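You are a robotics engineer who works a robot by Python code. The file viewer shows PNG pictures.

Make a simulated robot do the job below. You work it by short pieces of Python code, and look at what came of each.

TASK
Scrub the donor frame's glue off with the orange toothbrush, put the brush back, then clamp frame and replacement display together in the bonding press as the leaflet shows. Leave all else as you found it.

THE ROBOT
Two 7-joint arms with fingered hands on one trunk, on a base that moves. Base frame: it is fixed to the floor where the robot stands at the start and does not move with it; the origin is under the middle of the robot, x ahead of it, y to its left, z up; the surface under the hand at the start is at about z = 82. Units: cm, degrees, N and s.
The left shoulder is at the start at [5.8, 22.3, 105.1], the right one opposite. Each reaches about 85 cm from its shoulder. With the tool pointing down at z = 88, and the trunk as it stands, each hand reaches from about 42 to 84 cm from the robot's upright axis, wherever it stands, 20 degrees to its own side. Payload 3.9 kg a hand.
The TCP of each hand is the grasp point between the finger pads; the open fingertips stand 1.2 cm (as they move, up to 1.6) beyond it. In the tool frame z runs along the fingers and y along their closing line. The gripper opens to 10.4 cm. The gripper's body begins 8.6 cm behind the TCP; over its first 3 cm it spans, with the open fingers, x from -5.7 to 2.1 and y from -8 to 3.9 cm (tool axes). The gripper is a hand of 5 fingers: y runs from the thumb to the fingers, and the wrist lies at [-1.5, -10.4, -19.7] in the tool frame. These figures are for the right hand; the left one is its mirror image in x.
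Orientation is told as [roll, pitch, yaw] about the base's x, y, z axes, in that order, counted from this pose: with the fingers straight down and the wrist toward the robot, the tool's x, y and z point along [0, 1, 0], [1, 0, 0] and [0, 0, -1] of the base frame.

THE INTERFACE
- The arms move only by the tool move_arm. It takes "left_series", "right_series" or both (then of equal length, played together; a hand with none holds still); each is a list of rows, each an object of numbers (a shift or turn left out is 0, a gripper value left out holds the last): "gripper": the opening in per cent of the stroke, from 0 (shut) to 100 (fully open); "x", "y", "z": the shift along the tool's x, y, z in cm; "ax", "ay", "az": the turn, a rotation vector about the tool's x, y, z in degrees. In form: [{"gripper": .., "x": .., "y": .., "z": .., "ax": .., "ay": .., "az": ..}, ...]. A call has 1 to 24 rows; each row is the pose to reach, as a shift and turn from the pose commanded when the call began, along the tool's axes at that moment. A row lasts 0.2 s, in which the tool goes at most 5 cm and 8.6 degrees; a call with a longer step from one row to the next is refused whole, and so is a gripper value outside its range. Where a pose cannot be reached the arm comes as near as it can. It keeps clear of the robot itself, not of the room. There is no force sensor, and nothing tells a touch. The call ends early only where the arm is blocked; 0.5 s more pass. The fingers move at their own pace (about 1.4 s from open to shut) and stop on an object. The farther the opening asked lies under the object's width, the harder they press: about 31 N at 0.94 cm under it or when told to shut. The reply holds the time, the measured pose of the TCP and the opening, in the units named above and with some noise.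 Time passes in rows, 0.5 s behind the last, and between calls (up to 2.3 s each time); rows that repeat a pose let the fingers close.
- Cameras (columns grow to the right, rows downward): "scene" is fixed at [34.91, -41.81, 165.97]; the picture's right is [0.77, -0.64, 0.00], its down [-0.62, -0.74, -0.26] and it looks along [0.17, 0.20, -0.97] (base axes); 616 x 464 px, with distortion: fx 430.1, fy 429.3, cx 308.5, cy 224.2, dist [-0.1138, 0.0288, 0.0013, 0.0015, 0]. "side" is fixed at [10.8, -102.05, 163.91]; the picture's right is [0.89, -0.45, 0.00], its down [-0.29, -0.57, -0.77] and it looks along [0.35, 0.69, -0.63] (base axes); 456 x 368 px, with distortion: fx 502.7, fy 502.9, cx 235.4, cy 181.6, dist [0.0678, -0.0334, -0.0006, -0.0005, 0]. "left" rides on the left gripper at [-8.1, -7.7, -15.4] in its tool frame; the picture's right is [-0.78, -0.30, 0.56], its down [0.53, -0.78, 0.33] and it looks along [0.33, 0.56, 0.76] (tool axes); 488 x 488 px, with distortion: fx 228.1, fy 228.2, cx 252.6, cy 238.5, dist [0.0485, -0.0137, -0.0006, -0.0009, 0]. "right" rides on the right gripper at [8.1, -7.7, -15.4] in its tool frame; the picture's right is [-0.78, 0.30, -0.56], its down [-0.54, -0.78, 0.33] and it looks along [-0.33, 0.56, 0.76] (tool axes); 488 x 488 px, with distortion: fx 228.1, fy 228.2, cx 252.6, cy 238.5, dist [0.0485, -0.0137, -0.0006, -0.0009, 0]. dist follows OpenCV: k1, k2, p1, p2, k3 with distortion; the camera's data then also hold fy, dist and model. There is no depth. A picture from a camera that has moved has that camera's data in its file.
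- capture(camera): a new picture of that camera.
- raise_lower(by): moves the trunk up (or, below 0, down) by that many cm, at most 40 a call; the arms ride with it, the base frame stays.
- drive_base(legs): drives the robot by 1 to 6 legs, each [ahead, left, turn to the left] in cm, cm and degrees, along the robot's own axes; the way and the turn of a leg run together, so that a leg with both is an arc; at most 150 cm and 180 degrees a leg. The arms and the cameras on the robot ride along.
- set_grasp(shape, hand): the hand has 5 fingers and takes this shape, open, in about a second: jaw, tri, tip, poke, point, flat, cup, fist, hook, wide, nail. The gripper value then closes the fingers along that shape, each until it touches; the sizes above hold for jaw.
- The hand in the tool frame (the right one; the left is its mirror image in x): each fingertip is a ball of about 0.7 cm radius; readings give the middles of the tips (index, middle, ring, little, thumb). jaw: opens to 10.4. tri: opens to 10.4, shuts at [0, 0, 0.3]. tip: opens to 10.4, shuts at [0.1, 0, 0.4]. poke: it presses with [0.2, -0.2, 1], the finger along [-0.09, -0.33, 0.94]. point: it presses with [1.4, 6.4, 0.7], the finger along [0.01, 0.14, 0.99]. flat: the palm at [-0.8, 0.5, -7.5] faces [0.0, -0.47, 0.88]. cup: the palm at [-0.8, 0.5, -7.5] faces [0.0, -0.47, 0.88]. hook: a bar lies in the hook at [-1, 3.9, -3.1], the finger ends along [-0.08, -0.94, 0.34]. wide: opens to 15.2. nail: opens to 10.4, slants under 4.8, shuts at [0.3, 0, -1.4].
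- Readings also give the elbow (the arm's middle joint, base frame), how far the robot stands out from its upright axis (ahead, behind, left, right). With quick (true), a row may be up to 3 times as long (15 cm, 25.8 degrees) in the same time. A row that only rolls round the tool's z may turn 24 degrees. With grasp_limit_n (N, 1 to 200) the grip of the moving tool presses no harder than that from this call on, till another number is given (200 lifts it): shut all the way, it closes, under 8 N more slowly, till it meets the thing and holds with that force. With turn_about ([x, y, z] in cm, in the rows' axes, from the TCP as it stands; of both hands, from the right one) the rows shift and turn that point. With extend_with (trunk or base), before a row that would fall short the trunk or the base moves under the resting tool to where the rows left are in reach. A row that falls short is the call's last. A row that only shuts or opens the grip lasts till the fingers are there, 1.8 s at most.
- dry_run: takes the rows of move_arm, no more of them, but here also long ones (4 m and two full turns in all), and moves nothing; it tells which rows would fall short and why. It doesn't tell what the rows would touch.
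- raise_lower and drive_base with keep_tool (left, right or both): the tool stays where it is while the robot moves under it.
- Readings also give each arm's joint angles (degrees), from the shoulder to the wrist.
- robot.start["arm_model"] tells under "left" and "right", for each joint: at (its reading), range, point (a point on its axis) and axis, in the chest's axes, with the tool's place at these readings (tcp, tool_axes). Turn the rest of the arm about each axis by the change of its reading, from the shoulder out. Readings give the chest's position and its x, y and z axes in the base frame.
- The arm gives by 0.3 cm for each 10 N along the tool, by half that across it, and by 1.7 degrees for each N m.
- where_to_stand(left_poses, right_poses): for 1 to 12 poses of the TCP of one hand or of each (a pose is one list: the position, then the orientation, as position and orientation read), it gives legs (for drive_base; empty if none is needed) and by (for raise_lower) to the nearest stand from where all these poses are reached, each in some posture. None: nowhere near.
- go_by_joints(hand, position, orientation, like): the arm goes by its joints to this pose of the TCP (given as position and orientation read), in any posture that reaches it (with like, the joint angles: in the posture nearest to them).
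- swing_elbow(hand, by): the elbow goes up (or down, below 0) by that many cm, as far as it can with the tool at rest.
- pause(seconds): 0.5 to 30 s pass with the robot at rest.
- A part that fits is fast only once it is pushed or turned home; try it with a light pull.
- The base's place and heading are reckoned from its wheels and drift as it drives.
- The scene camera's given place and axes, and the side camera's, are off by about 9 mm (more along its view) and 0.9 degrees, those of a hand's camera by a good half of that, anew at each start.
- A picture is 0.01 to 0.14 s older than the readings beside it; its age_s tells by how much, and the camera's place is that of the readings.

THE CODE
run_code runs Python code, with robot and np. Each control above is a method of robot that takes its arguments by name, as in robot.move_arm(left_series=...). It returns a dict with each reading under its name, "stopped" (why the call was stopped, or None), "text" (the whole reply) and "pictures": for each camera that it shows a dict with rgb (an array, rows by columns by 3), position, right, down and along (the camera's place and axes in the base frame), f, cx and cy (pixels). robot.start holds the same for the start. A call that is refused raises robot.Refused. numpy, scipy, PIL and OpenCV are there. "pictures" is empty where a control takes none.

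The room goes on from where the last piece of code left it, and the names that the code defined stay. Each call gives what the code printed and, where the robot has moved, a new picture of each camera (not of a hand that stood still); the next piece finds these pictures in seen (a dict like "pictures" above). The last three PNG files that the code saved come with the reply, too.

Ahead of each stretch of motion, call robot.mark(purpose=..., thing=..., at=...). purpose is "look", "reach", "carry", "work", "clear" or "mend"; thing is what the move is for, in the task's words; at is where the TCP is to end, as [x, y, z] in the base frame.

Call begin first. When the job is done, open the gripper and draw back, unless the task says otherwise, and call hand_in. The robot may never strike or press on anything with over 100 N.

Request:
begin()

```text
The code runs in /workdir/runs/start0.
time_s: 0.0
left_position: [50.12, -5.39, 103.38]
left_orientation: [0.0, 0.0, 0.1]
left_width: 10.37
left_shape: jaw
left_fingertips: [[-0.51, 5.81, 0.32], [1.13, 5.91, 0.41], [2.82, 6.04, 0.01], [4.36, 5.73, -1.91], [0.01, -5.87, 0.22]]
left_joint angles: [102.3, 2.9, -59.2, 92.9, 53.2, -115.2, 71.9]
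left_elbow: [38.43, 22.15, 107.92]
right_position: [36.05, -33.99, 97.3]
right_orientation: [0.1, 0.0, 0.0]
right_width: 10.39
right_shape: jaw
right_fingertips: [[0.64, 5.76, 0.39], [-1.14, 5.89, 0.41], [-2.8, 5.9, -0.05], [-4.34, 5.66, -1.91], [-0.04, -5.89, 0.15]]
right_joint angles: [39.0, 119.7, -13.8, 138.0, -84.3, 54.0, -135.5]
right_elbow: [-0.46, -51.15, 119.61]
trunk travel left (down, up): [-17.5, 21.6]
robot x, y, heading: [-0.18, 0.06, -0.2]
stands out: [57.7, 42.4, 28.8, 59.3]
chest position: [2.04, -0.27, 105.75]
chest axes: [[0.9859, 0.0003, -0.1675], [0.0, 1.0, 0.002], [0.1675, -0.0019, 0.9859]]
at 0 s; pictures: scene, right, left, side
```

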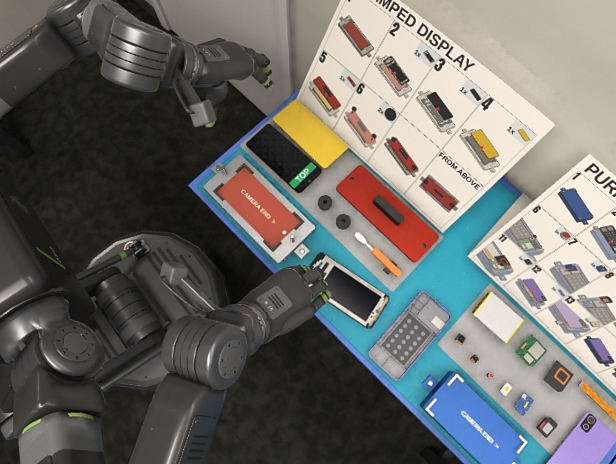

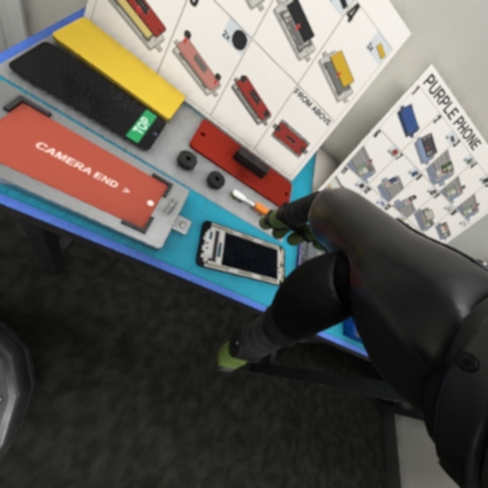

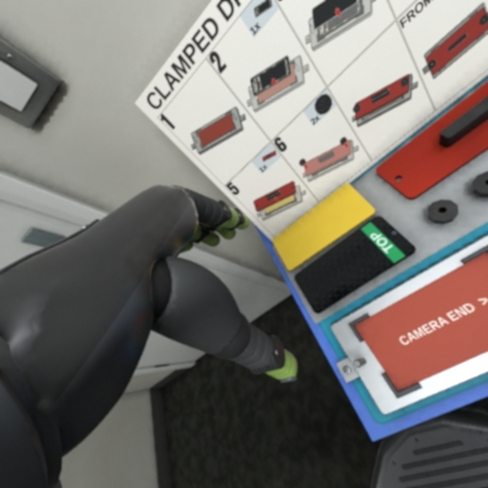

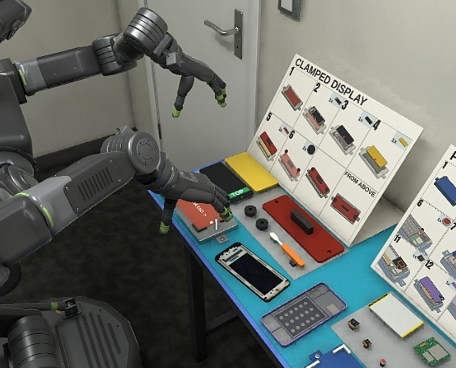

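```python
import numpy as np, cv2
from PIL import Image
print(robot.start.keys())
P=robot.start['pictures']
for k,v in P.items():
    print(k,{a:(b if a!='rgb' else b.shape) for a,b in v.items()})
def crop(img,x0,y0,x1,y1,s,name):
    im=Image.fromarray(img).crop((x0,y0,x1,y1)).resize((int((x1-x0)*s),int((y1-y0)*s)),Image.LANCZOS)
    im.save(name)
crop(P['scene']['rgb'],290,0,560,240,4,'a.png')
crop(P['scene']['rgb'],180,90,460,350,4,'b.png')
crop(P['side']['rgb'],150,40,440,330,4,'c.png')
print(robot.start['arm_model'])
```

```text
dict_keys(['stopped', 'text', 'time_s', 'left_position', 'left_orientation', 'left_width', 'left_shape', 'left_fingertips', 'left_joint angles', 'left_elbow', 'right_position', 'right_orientation', 'right_width', 'right_shape', 'right_fingertips', 'right_joint angles', 'right_elbow', 'trunk travel left (down, up)', 'robot x, y, heading', 'stands out', 'chest position', 'chest axes', 'pictures', 'arm_model'])
scene {'position': array([ 34.91, -41.81, 165.97]), 'right': array([ 0.7704, -0.6376,  0.    ]), 'down': array([-0.6157, -0.7439, -0.2597]), 'along': array([ 0.1656,  0.2001, -0.9657]), 'f': 430.1, 'cx': 308.5, 'cy': 224.2, 'fy': 429.3, 'dist': array([-0.1138,  0.0288,  0.0013,  0.0015,  0.    ]), 'model': 'radial', 'age_s': 0.051, 'rgb': (464, 616, 3)}
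right {'position': array([ 28.34, -25.71, 112.71]), 'right': array([ 0.2968, -0.7767,  0.5555]), 'down': array([-0.7763, -0.5351, -0.3333]), 'along': array([ 0.5561, -0.3323, -0.7618]), 'f': 228.1, 'cx': 252.6, 'cy': 238.5, 'fy': 228.2, 'dist': array([ 0.0485, -0.0137, -0.0006, -0.0009,  0.    ]), 'model': 'radial', 'age_s': 0.051, 'rgb': (488, 488, 3)}
left {'position': array([ 42.69, -13.61, 118.85]), 'right': array([-0.2964, -0.7759, -0.5567]), 'down': array([-0.7778,  0.5345, -0.3307]), 'along': array([ 0.5542,  0.335 , -0.762 ]), 'f': 228.1, 'cx': 252.6, 'cy': 238.5, 'fy': 228.2, 'dist': array([ 0.0485, -0.0137, -0.0006, -0.0009,  0.    ]), 'model': 'radial', 'age_s': 0.031, 'rgb': (488, 488, 3)}
side {'position': array([  10.8 , -102.05,  163.91]), 'right': array([ 0.892 , -0.4521,  0.    ]), 'down': array([-0.2868, -0.566 , -0.7729]), 'along': array([ 0.3494,  0.6894, -0.6345]), 'f': 502.7, 'cx': 235.4, 'cy': 181.6, 'fy': 502.9, 'dist': array([ 0.0678, -0.0334, -0.0006, -0.0005,  0.    ]), 'model': 'radial', 'age_s': 0.055, 'rgb': (368, 456, 3)}
{'left': {'at': [102.32, 2.89, -59.24, 92.86, 53.24, -115.18, 71.88], 'range': [[-66.0, 170.0], [-23.0, 147.0], [-147.0, 147.0], [2.0, 144.0], [-164.0, 164.0], [-115.0, 115.0], [-172.0, 172.0]], 'point': [[3.89, 15.56, 0.02], [3.89, 22.51, 0.01], [13.48, 23.01, 2.11], [35.72, 22.45, 8.03], [36.54, 14.16, 13.34], [34.15, -3.5, 23.61], [38.15, -3.51, 19.83]], 'axis': [[-0.0003, -1.0, 0.0019], [-0.2143, 0.0019, 0.9768], [-0.9755, -0.0506, -0.2139], [0.2092, -0.5125, -0.8328], [0.116, 0.8587, -0.4992], [-0.6527, -0.313, -0.69], [-0.7269, 0.002, 0.6867]], 'slides': [False, False, False, False, False, False, False], 'tcp': [47.75, -5.05, 5.91], 'tool_axes': [[0.0001, 1.0, -0.0028], [0.9859, 0.0004, 0.1673], [0.1673, -0.0028, -0.9859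]]}, 'right': {'at': [38.96, 119.72, -13.78, 138.02, -84.31, 53.97, -135.54], 'range': [[-66.0, 170.0], [-23.0, 147.0], [-147.0, 147.0], [2.0, 144.0], [-164.0, 164.0], [-115.0, 115.0], [-172.0, 172.0]], 'point': [[3.88, -15.15, 0.08], [3.88, -22.1, 0.09], [0.81, -30.63, 3.89], [-4.59, -50.76, 13.66], [4.29, -46.61, 14.99], [21.23, -34.97, 15.28], [25.23, -34.98, 11.5]], 'axis': [[-0.0003, -1.0, 0.0019], [-0.7769, -0.001, -0.6296], [-0.3124, -0.8677, 0.3868], [-0.3459, 0.4831, 0.8044], [0.824, 0.5664, 0.0142], [-0.4808, 0.7123, -0.5113], [0.727, -0.002, -0.6866]], 'slides': [False, False, False, False, False, False, False], 'tcp': [34.83, -33.52, -2.42], 'tool_axes': [[0.0001, 1.0, -0.0029], [0.9859, 0.0004, 0.1674], [0.1674, -0.0029, -0.9859]]}}
at 0 s; pictures: a.png, b.png, c.png
```

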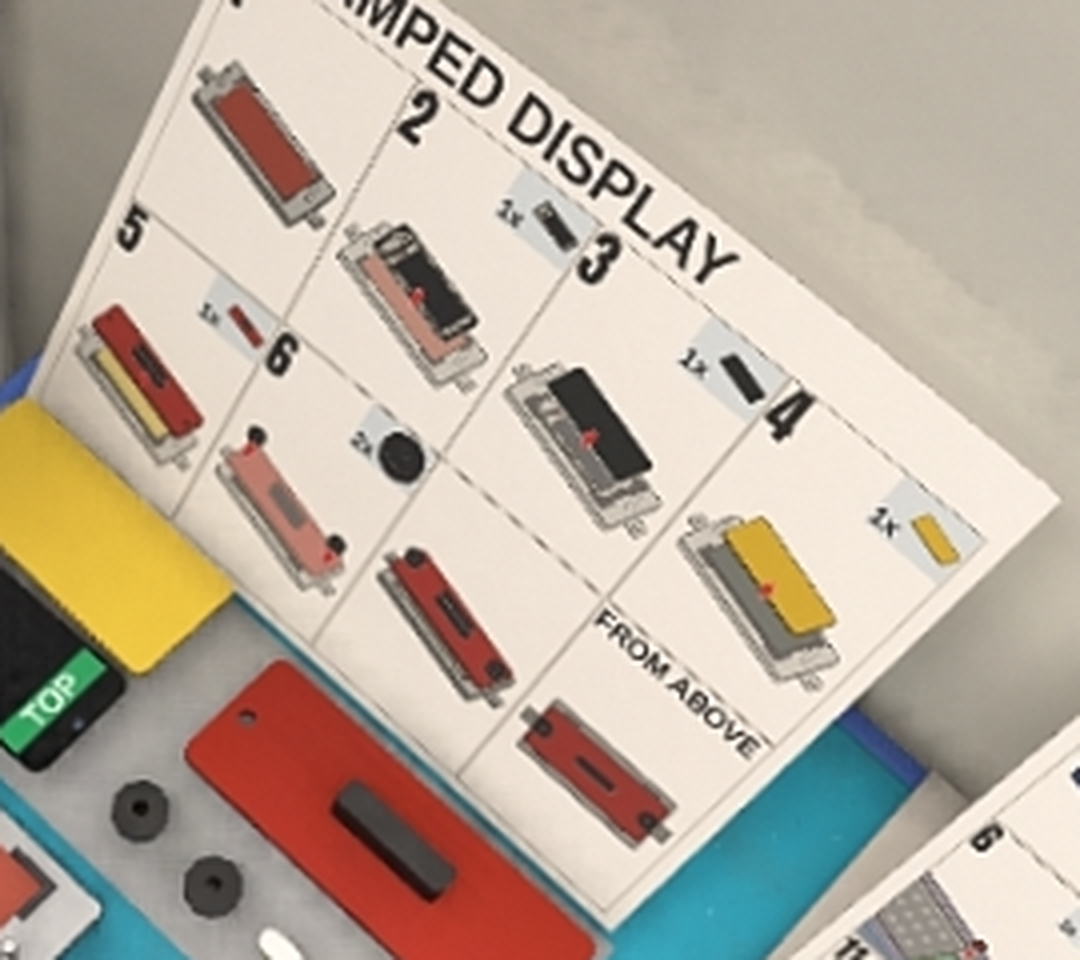

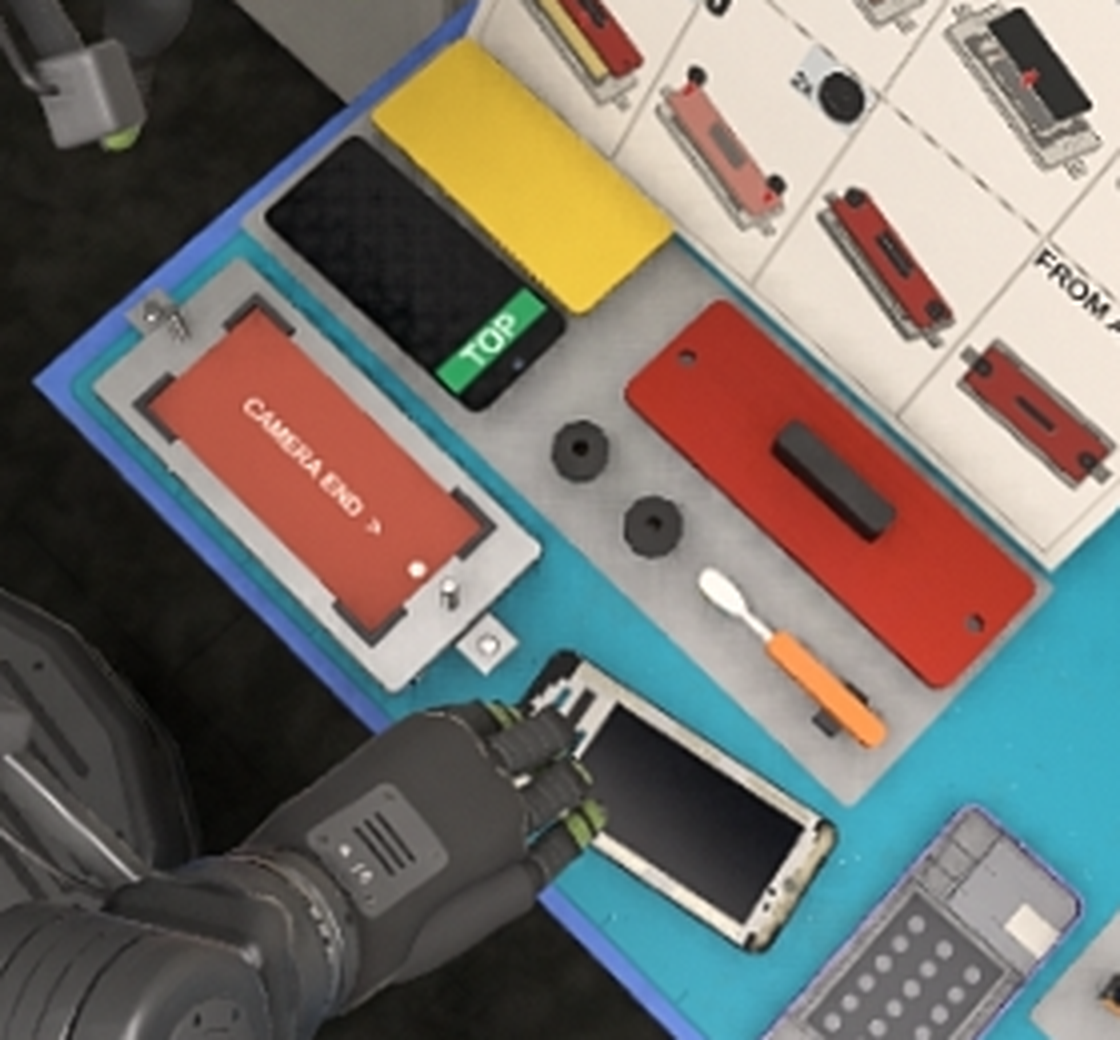

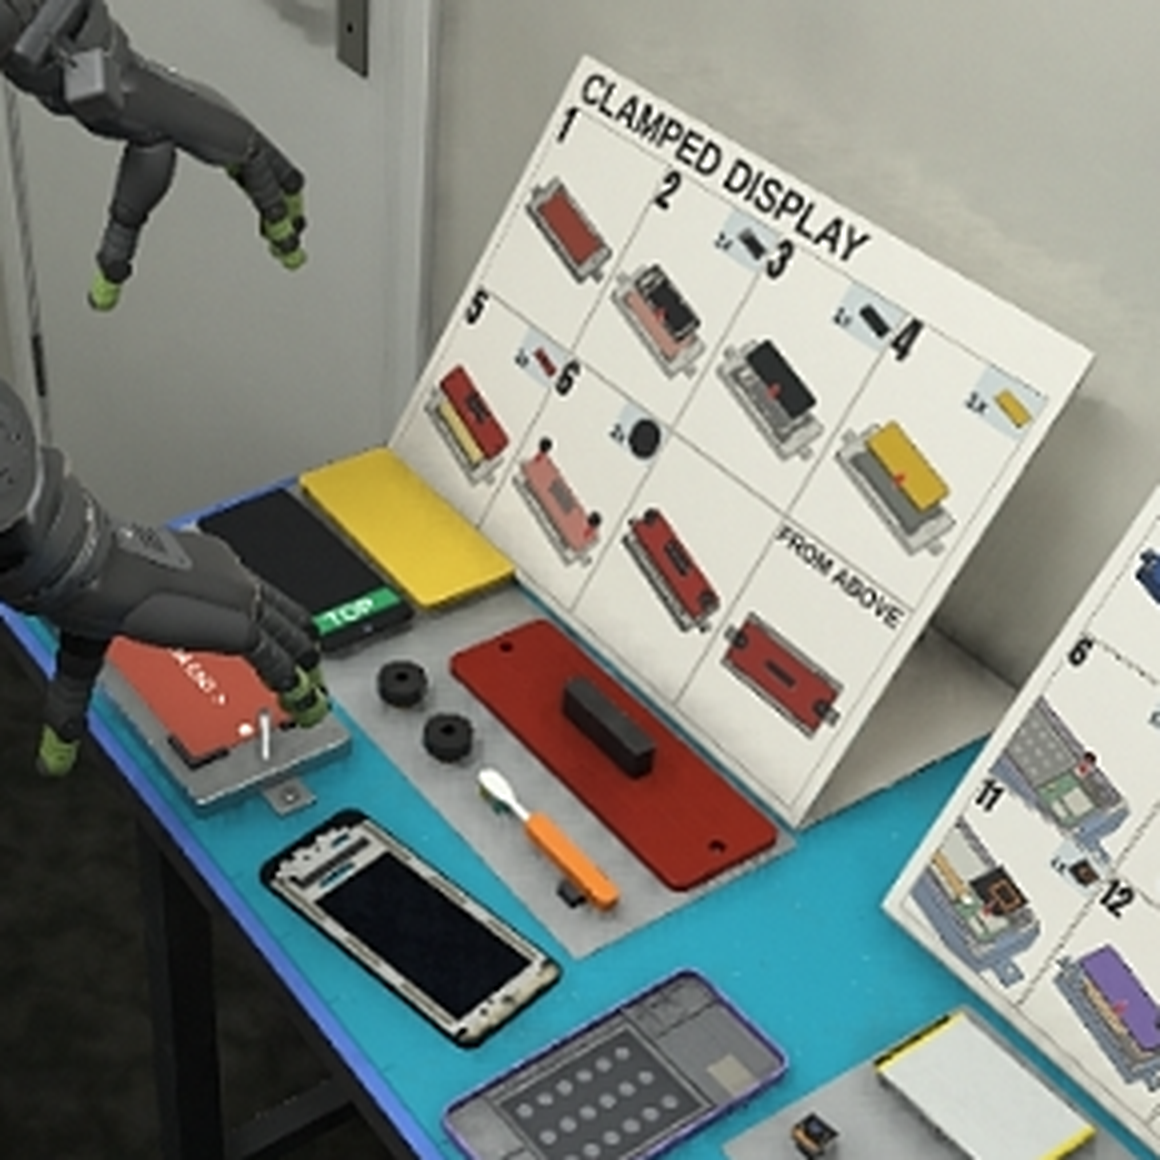

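```python
import time
from scipy.spatial.transform import Rotation as Rot
from scipy.optimize import least_squares
def Kmat(c): return np.array([[c['f'],0,c['cx']],[0,c['fy'],c['cy']],[0,0,1.]])
def Rcam(c):
    R=np.array([c['right'],c['down'],c['along']],float)
    u,s,vt=np.linalg.svd(R); return u@vt
def proj(c,pts):
    pts=np.asarray(pts,float); sh=pts.shape[:-1]
    q=(pts.reshape(-1,3)-c['position'])@Rcam(c).T
    x=q[:,0]/q[:,2]; y=q[:,1]/q[:,2]; k1,k2,p1,p2,k3=c['dist']
    r2=x*x+y*y; d=1+k1*r2+k2*r2**2+k3*r2**3
    xd=x*d+2*p1*x*y+p2*(r2+2*x*x); yd=y*d+p1*(r2+2*y*y)+2*p2*x*y
    o=np.stack([c['f']*xd+c['cx'],c['fy']*yd+c['cy']],-1)
    o[(q[:,2]<=0)|(r2>3.5)]=-1000
    return o.reshape(*sh,2)
def ray(c,uv):
    n=cv2.undistortPointsIter(np.array([[uv]],float),Kmat(c),np.array(c['dist'],float),None,None,(3,100,1e-9))[0,0]
    d=Rcam(c).T@np.array([n[0],n[1],1]); return d/np.linalg.norm(d)
def onz(c,uv,z):
    d=ray(c,uv); return c['position']+d*(z-c['position'][2])/d[2]
def tri(obs):
    A=np.zeros((3,3)); b=np.zeros(3)
    for c,uv in obs:
        d=ray(c,uv); M=np.eye(3)-np.outer(d,d); A+=M; b+=M@c['position']
    p=np.linalg.solve(A,b)
    return p,[np.round(proj(c,p)-uv,1) for c,uv in obs]
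def avg(cam,n=8):
    L=[]
    for i in range(n):
        r=robot.capture(camera=cam); c=r['pictures'][cam]; L.append(c)
    c=dict(L[-1]); c['rgb']=np.clip(np.mean([l['rgb'].astype(float) for l in L],0)+.5,0,255).astype(np.uint8)
    for k in ['position','right','down','along']: c[k]=np.mean([l[k] for l in L],0)
    return c
def ortho(c,x0,x1,y0,y1,z,s,name=None,grid=1,gamma=1):
    # picture: up = +x, right = -y
    W=int((y1-y0)*s); H=int((x1-x0)*s)
    Y,X=np.meshgrid(y1-np.arange(W)/s,x1-np.arange(H)/s)
    uv=proj(c,np.stack([X,Y,np.full_like(X,z)],-1)).astype(np.float32)
    im=cv2.remap(c['rgb'],uv[...,0],uv[...,1],cv2.INTER_CUBIC)
    if gamma!=1: im=(255*(im/255.)**gamma).astype(np.uint8)
    if grid:
        for x in np.arange(np.ceil(x0/grid)*grid,x1,grid):
            v=int(round((x1-x)*s)); cv2.line(im,(0,v),(12,v),(255,255,0),1); cv2.putText(im,'%g'%x,(14,v+4),0,.4,(255,255,0),1)
            for y in np.arange(np.ceil(y0/grid)*grid,y1,grid):
                cv2.circle(im,(int(round((y1-y)*s)),v),1,(255,0,255),-1)
        for y in np.arange(np.ceil(y0/grid)*grid,y1,grid):
            u=int(round((y1-y)*s)); cv2.line(im,(u,0),(u,12),(255,255,0),1); cv2.putText(im,'%g'%y,(u-12,24),0,.4,(255,255,0),1)
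    if name: Image.fromarray(im).save(name)
    return im
t=time.time()
S0={k:avg(k,6) for k in ['scene','side','left','right']}
print(time.time()-t)
crop(S0['right']['rgb'],0,0,420,320,3,'a.png')
crop(S0['left']['rgb'],130,0,488,450,3,'b.png')
ortho(S0['scene'],34,72,-56,0,82.5,22,'c.png',grid=2);
```

```text
15.36214828491211
at 0 s; pictures: a.png, b.png, c.png
```

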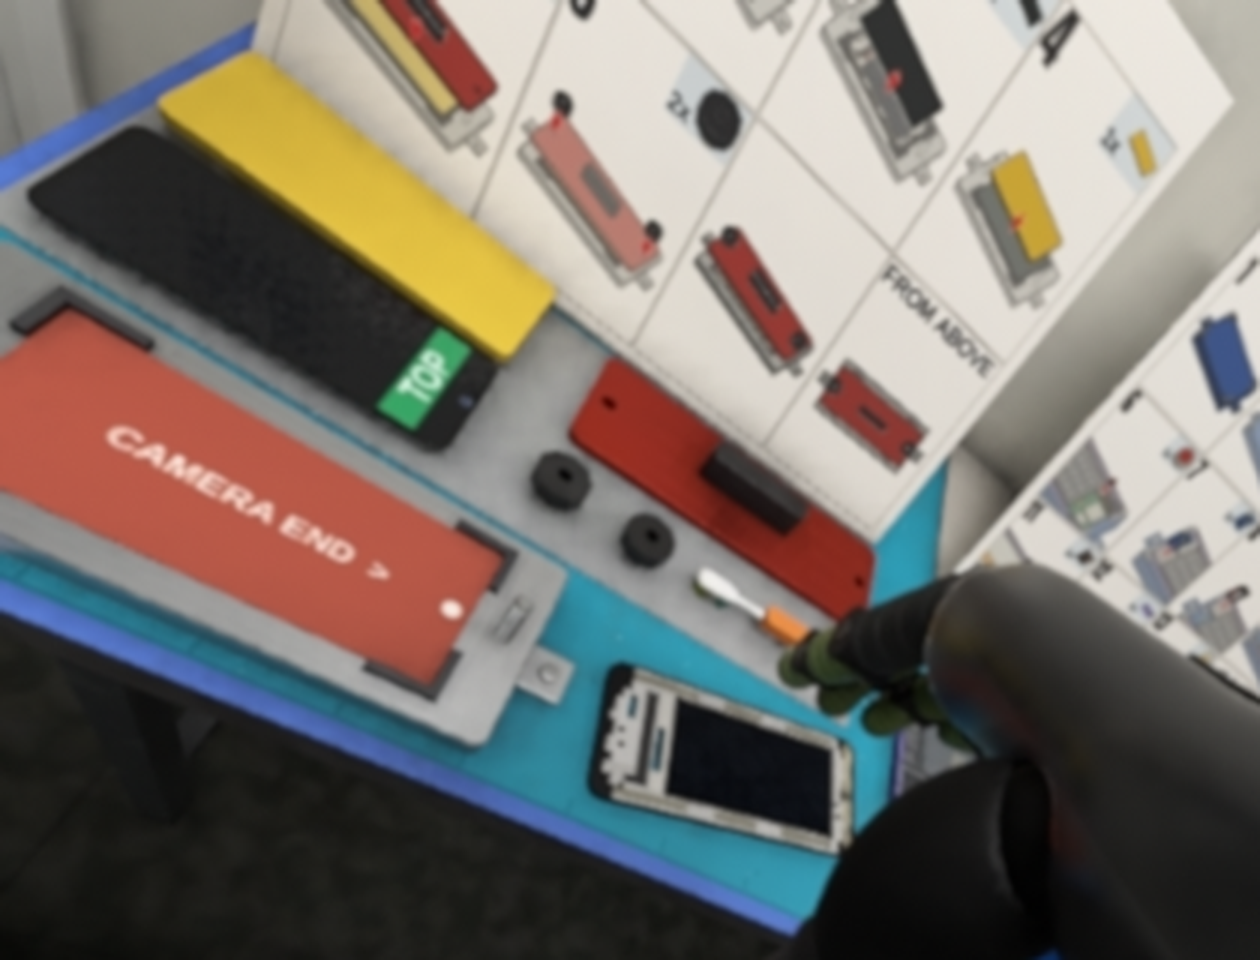

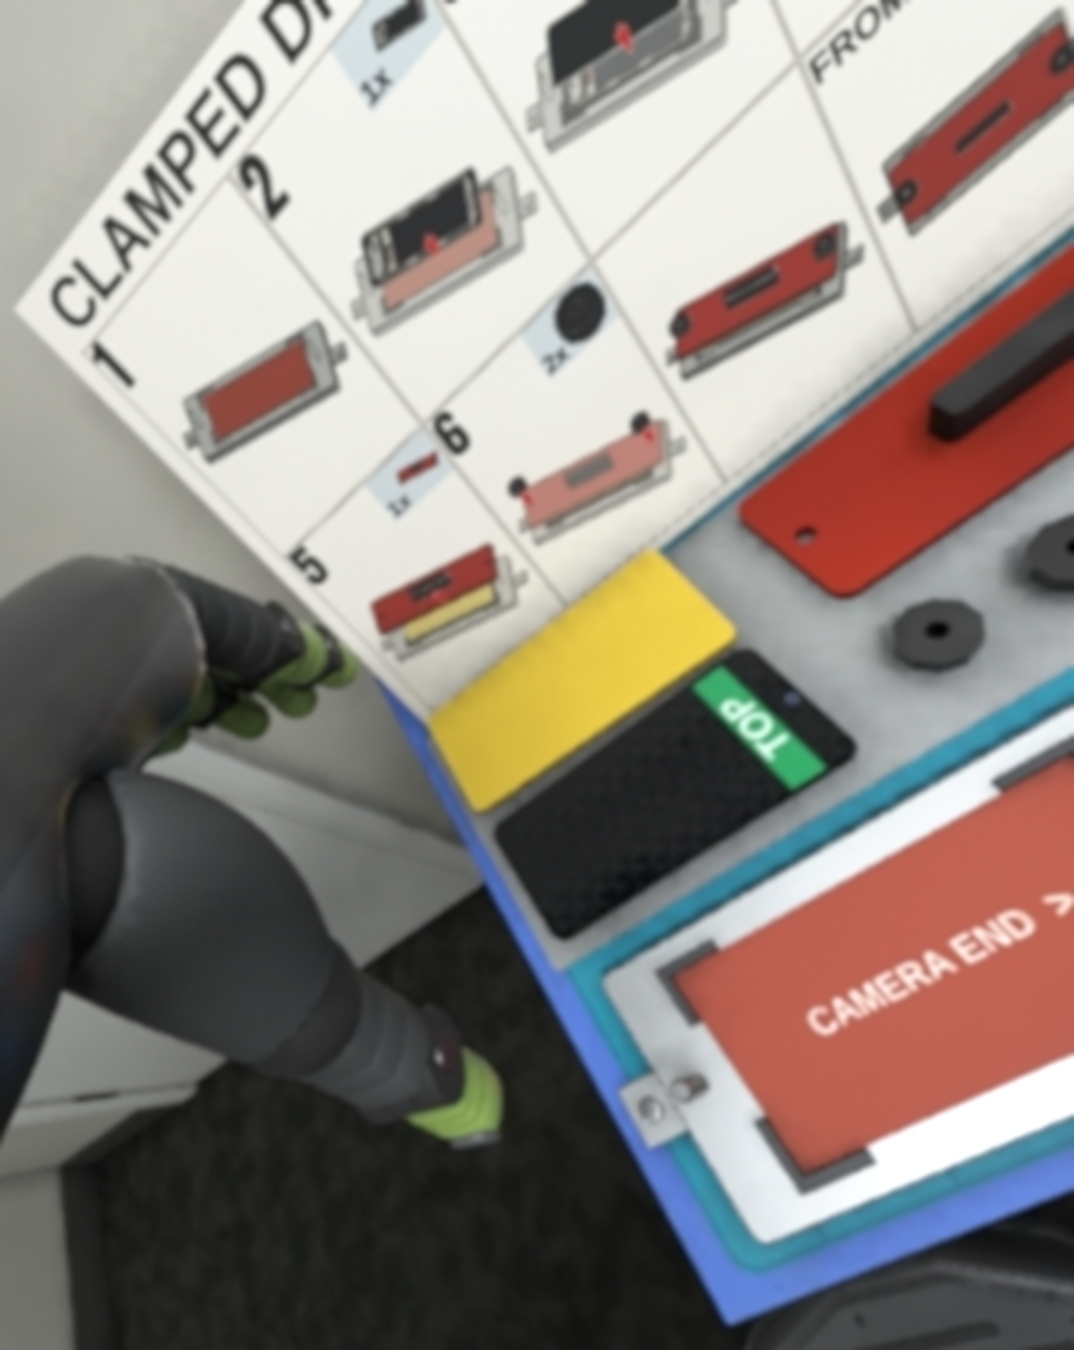

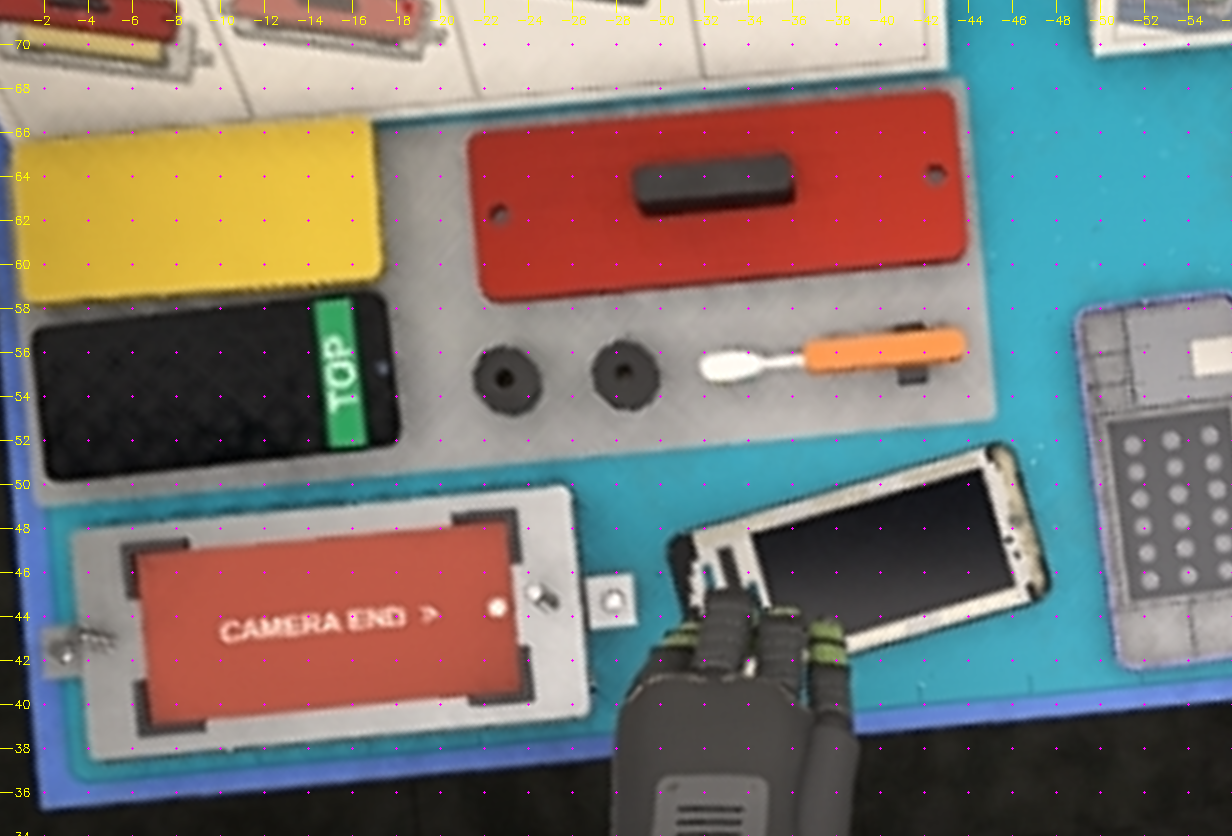

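```python
def tile(ims,name,cols=2):
    h=max(i.shape[0] for i in ims); w=max(i.shape[1] for i in ims)
    rows=(len(ims)+cols-1)//cols
    o=np.zeros((h*rows,w*cols,3),np.uint8)
    for n,i in enumerate(ims): o[(n//cols)*h:(n//cols)*h+i.shape[0],(n%cols)*w:(n%cols)*w+i.shape[1]]=i
    Image.fromarray(o).save(name)
def cr(img,x0,y0,x1,y1,s,gamma=1):
    M=np.array([[s,0,-x0*s],[0,s,-y0*s]],float)
    im=cv2.warpAffine(img,M,(int((x1-x0)*s),int((y1-y0)*s)),flags=cv2.INTER_CUBIC)
    if gamma!=1: im=(255*(im/255.)**gamma).astype(np.uint8)
    return im
tile([ortho(S0[k],38,54,-50,-28,82.7,36,grid=2) for k in ['scene','side','right']],'a.png')
tile([cr(S0['scene']['rgb'],360,25,445,110,7),cr(S0['side']['rgb'],295,85,365,155,8.5),cr(S0['left']['rgb'],230,0,330,120,5.5),cr(S0['scene']['rgb'],395,70,480,155,7)],'b.png')
tile([cr(S0['scene']['rgb'],345,220,415,290,9),cr(S0['side']['rgb'],260,220,315,275,11),cr(S0['right']['rgb'],220,175,290,245,9),cr(S0['side']['rgb'],180,195,250,255,9)],'c.png')
```

```text
at 0 s; pictures: a.png, b.png, c.png
```

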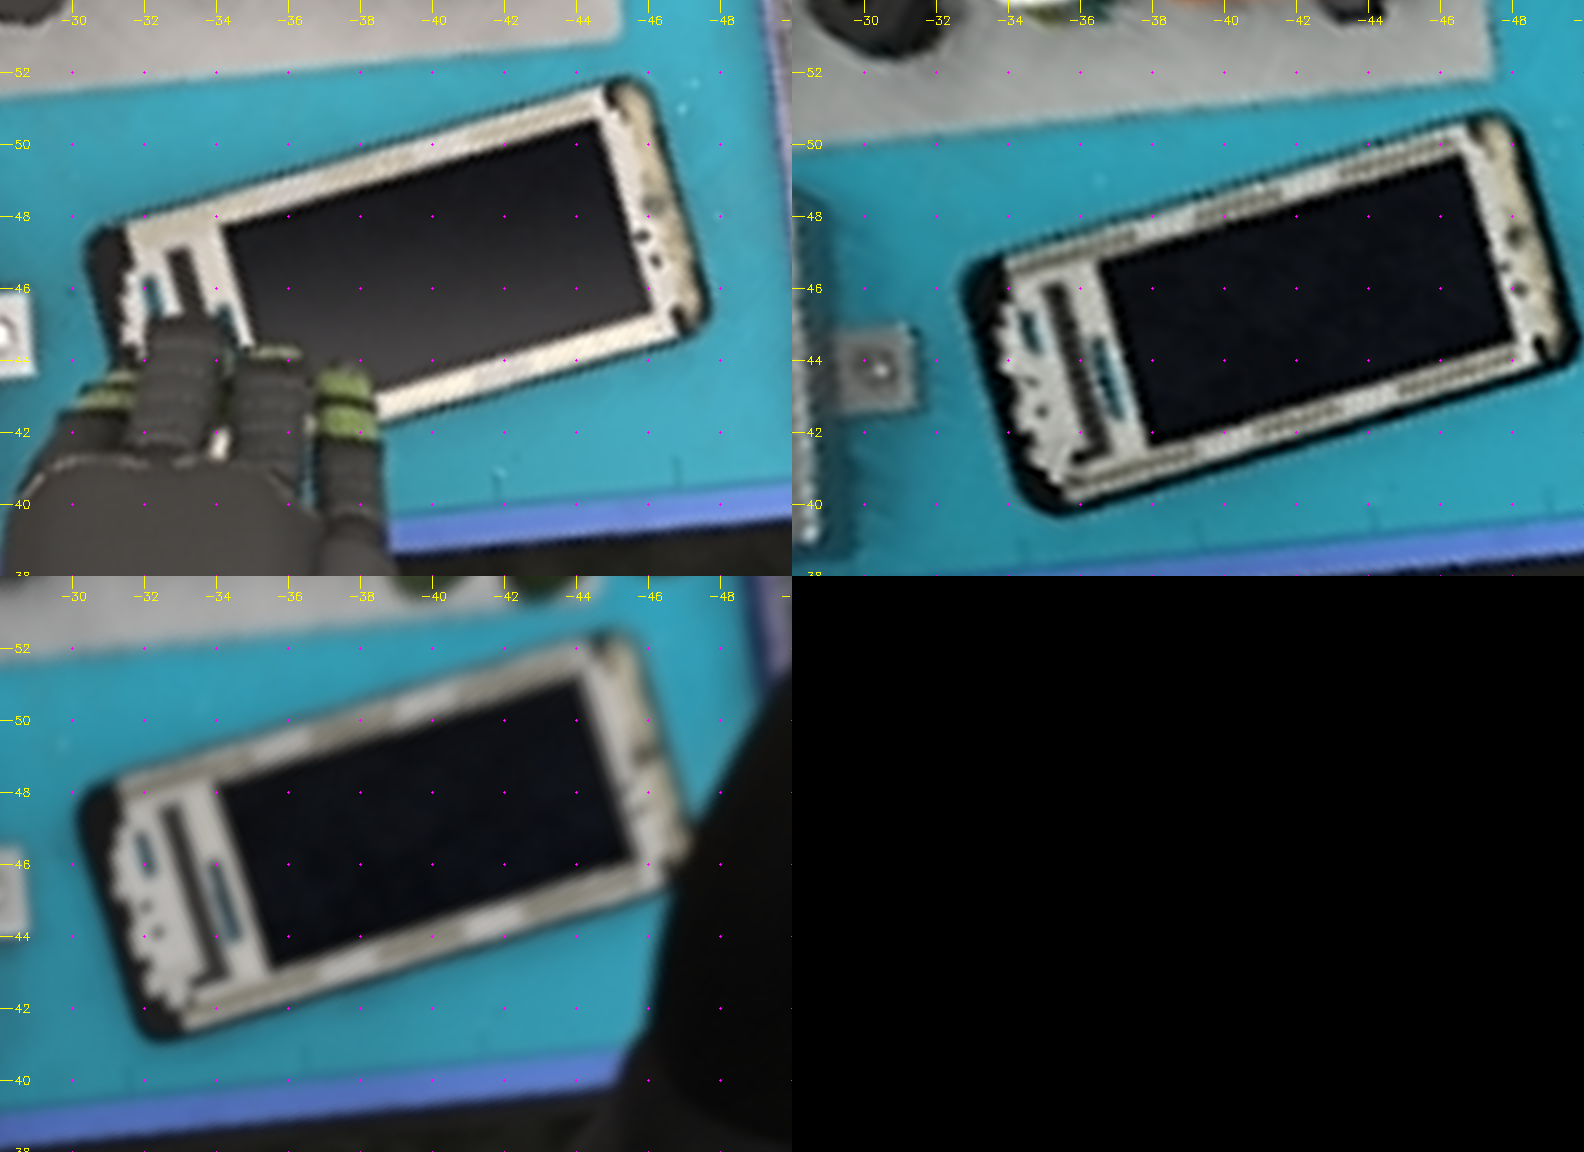

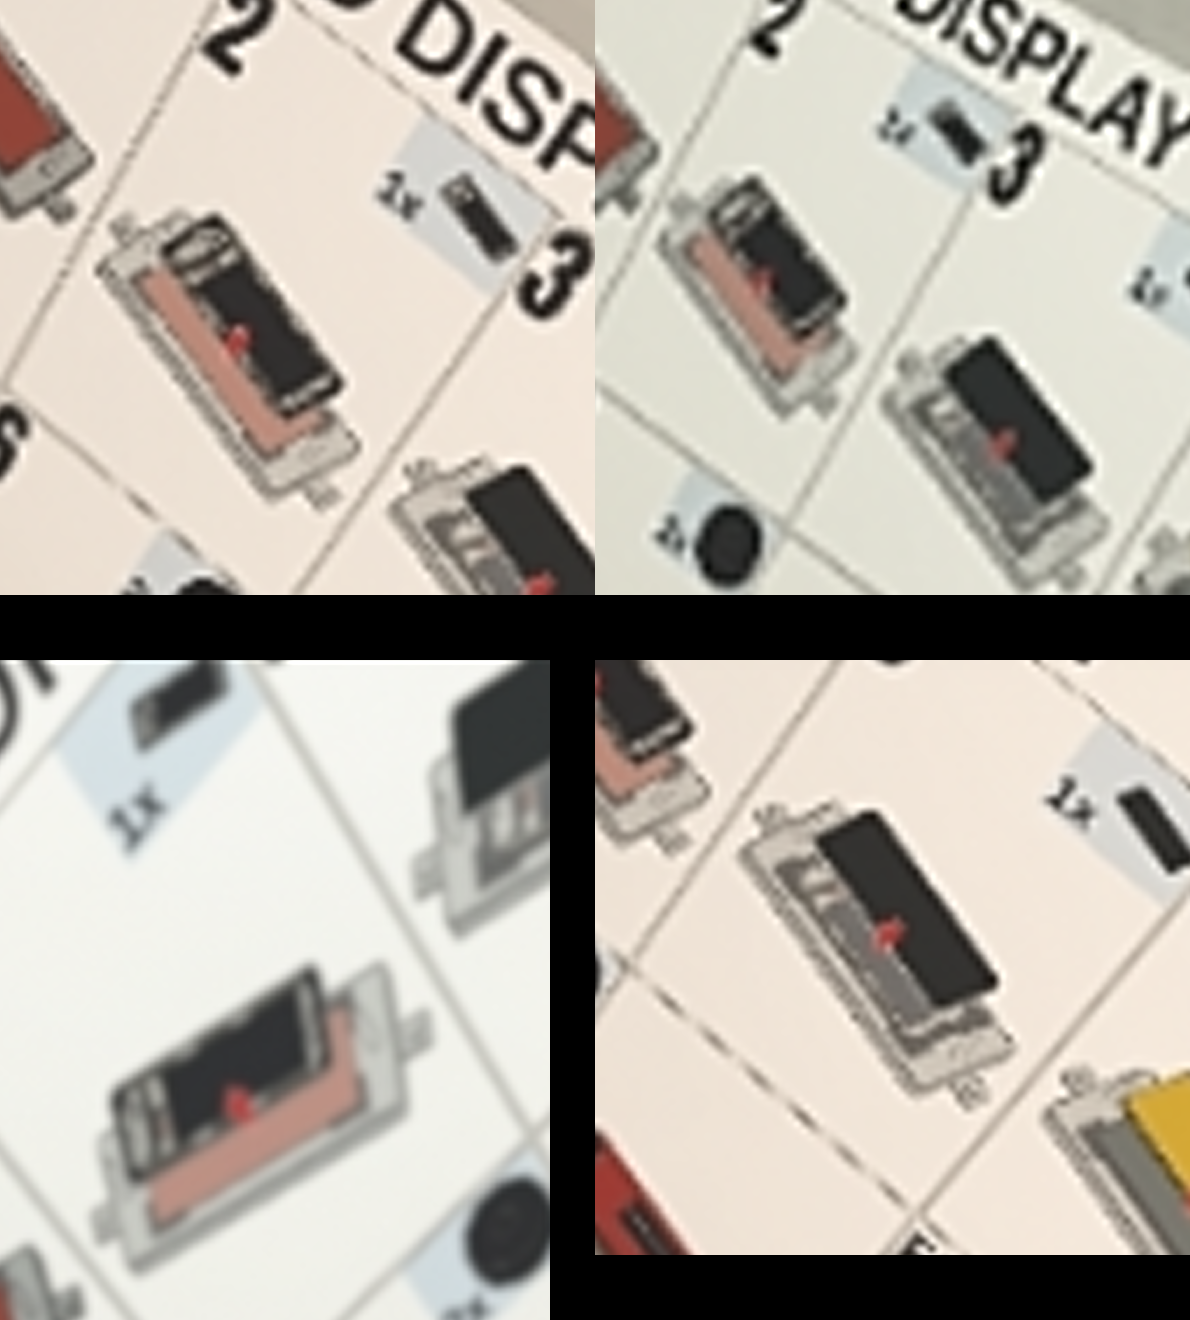

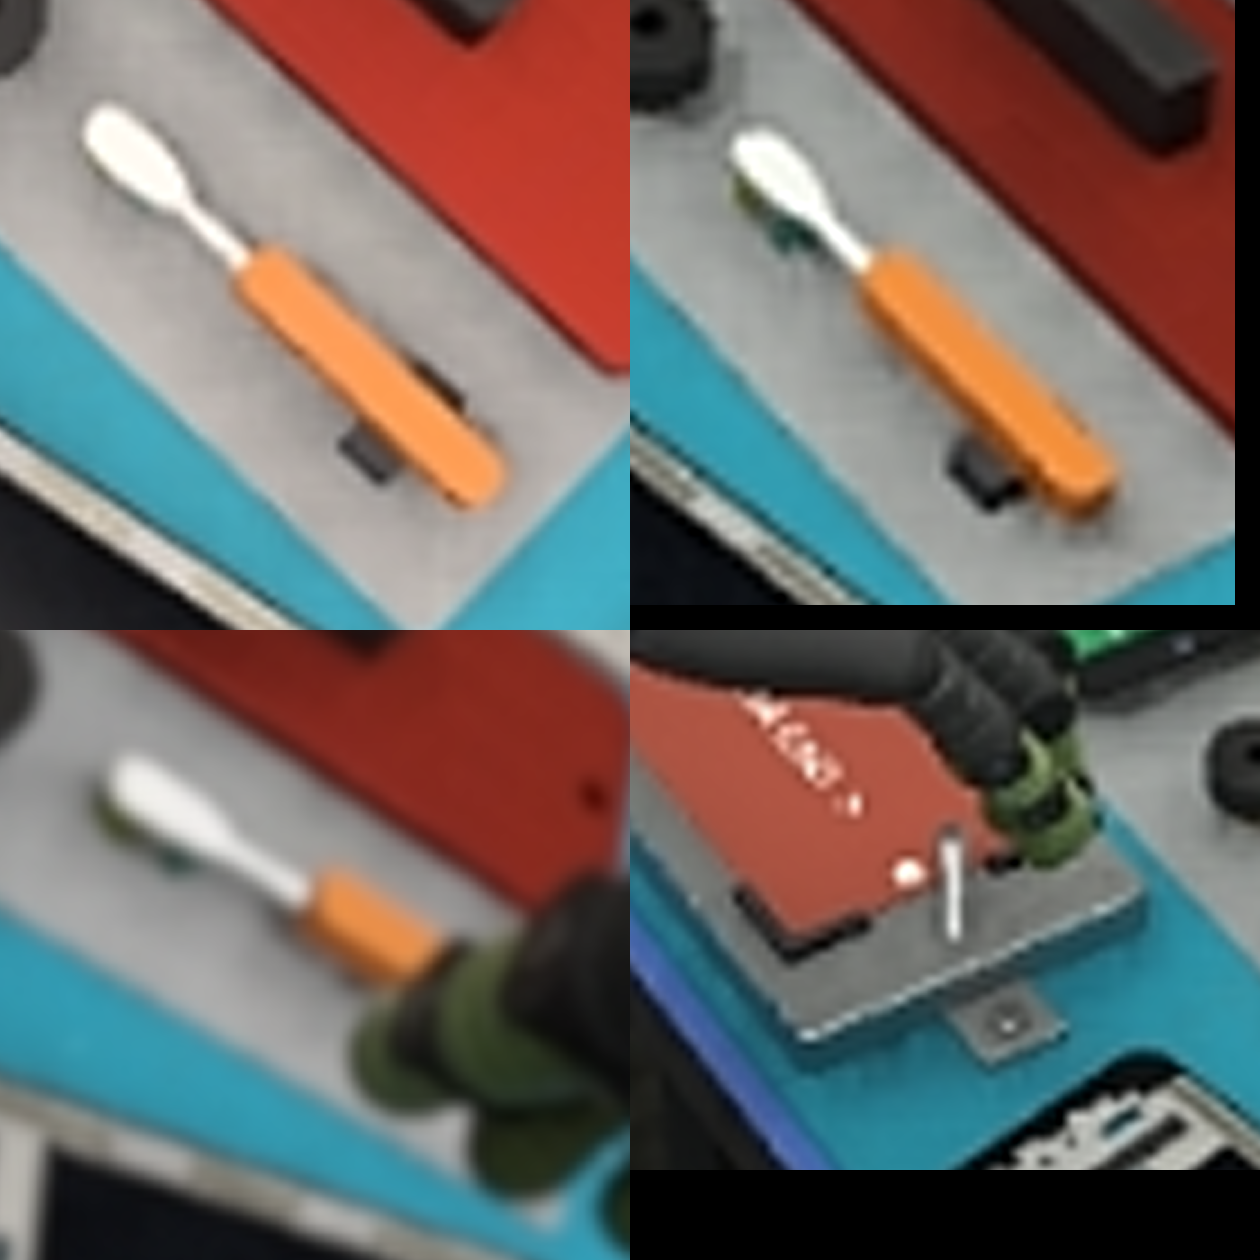

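```python
ortho(S0['side'],34,72,-56,0,82.5,22,'a.png',grid=2);
ortho(S0['right'],34,72,-56,0,82.5,22,'b.png',grid=2);
ortho(S0['left'],34,72,-40,4,82.5,22,'c.png',grid=2);
for i in range(5):
    r=robot.capture(camera='right'); c=r['pictures']['right']
    print(c['position'],c['along'],{k:r[k] for k in r if k in('right_position','right_orientation','robot x, y, heading','right_width','time_s')})
print(r.keys()); print(r['text'])
```

```text
[ 28.34 -25.71 112.71] [ 0.5561 -0.3323 -0.7618] {}
[ 28.34 -25.71 112.71] [ 0.5561 -0.3323 -0.7618] {}
[ 28.34 -25.71 112.71] [ 0.5561 -0.3323 -0.7618] {}
[ 28.34 -25.71 112.71] [ 0.5561 -0.3323 -0.7618] {}
[ 28.34 -25.71 112.71] [ 0.5561 -0.3323 -0.7618] {}
dict_keys(['stopped', 'text', 'taken', 'pictures'])
taken
at 0 s; pictures: a.png, b.png, c.png
```

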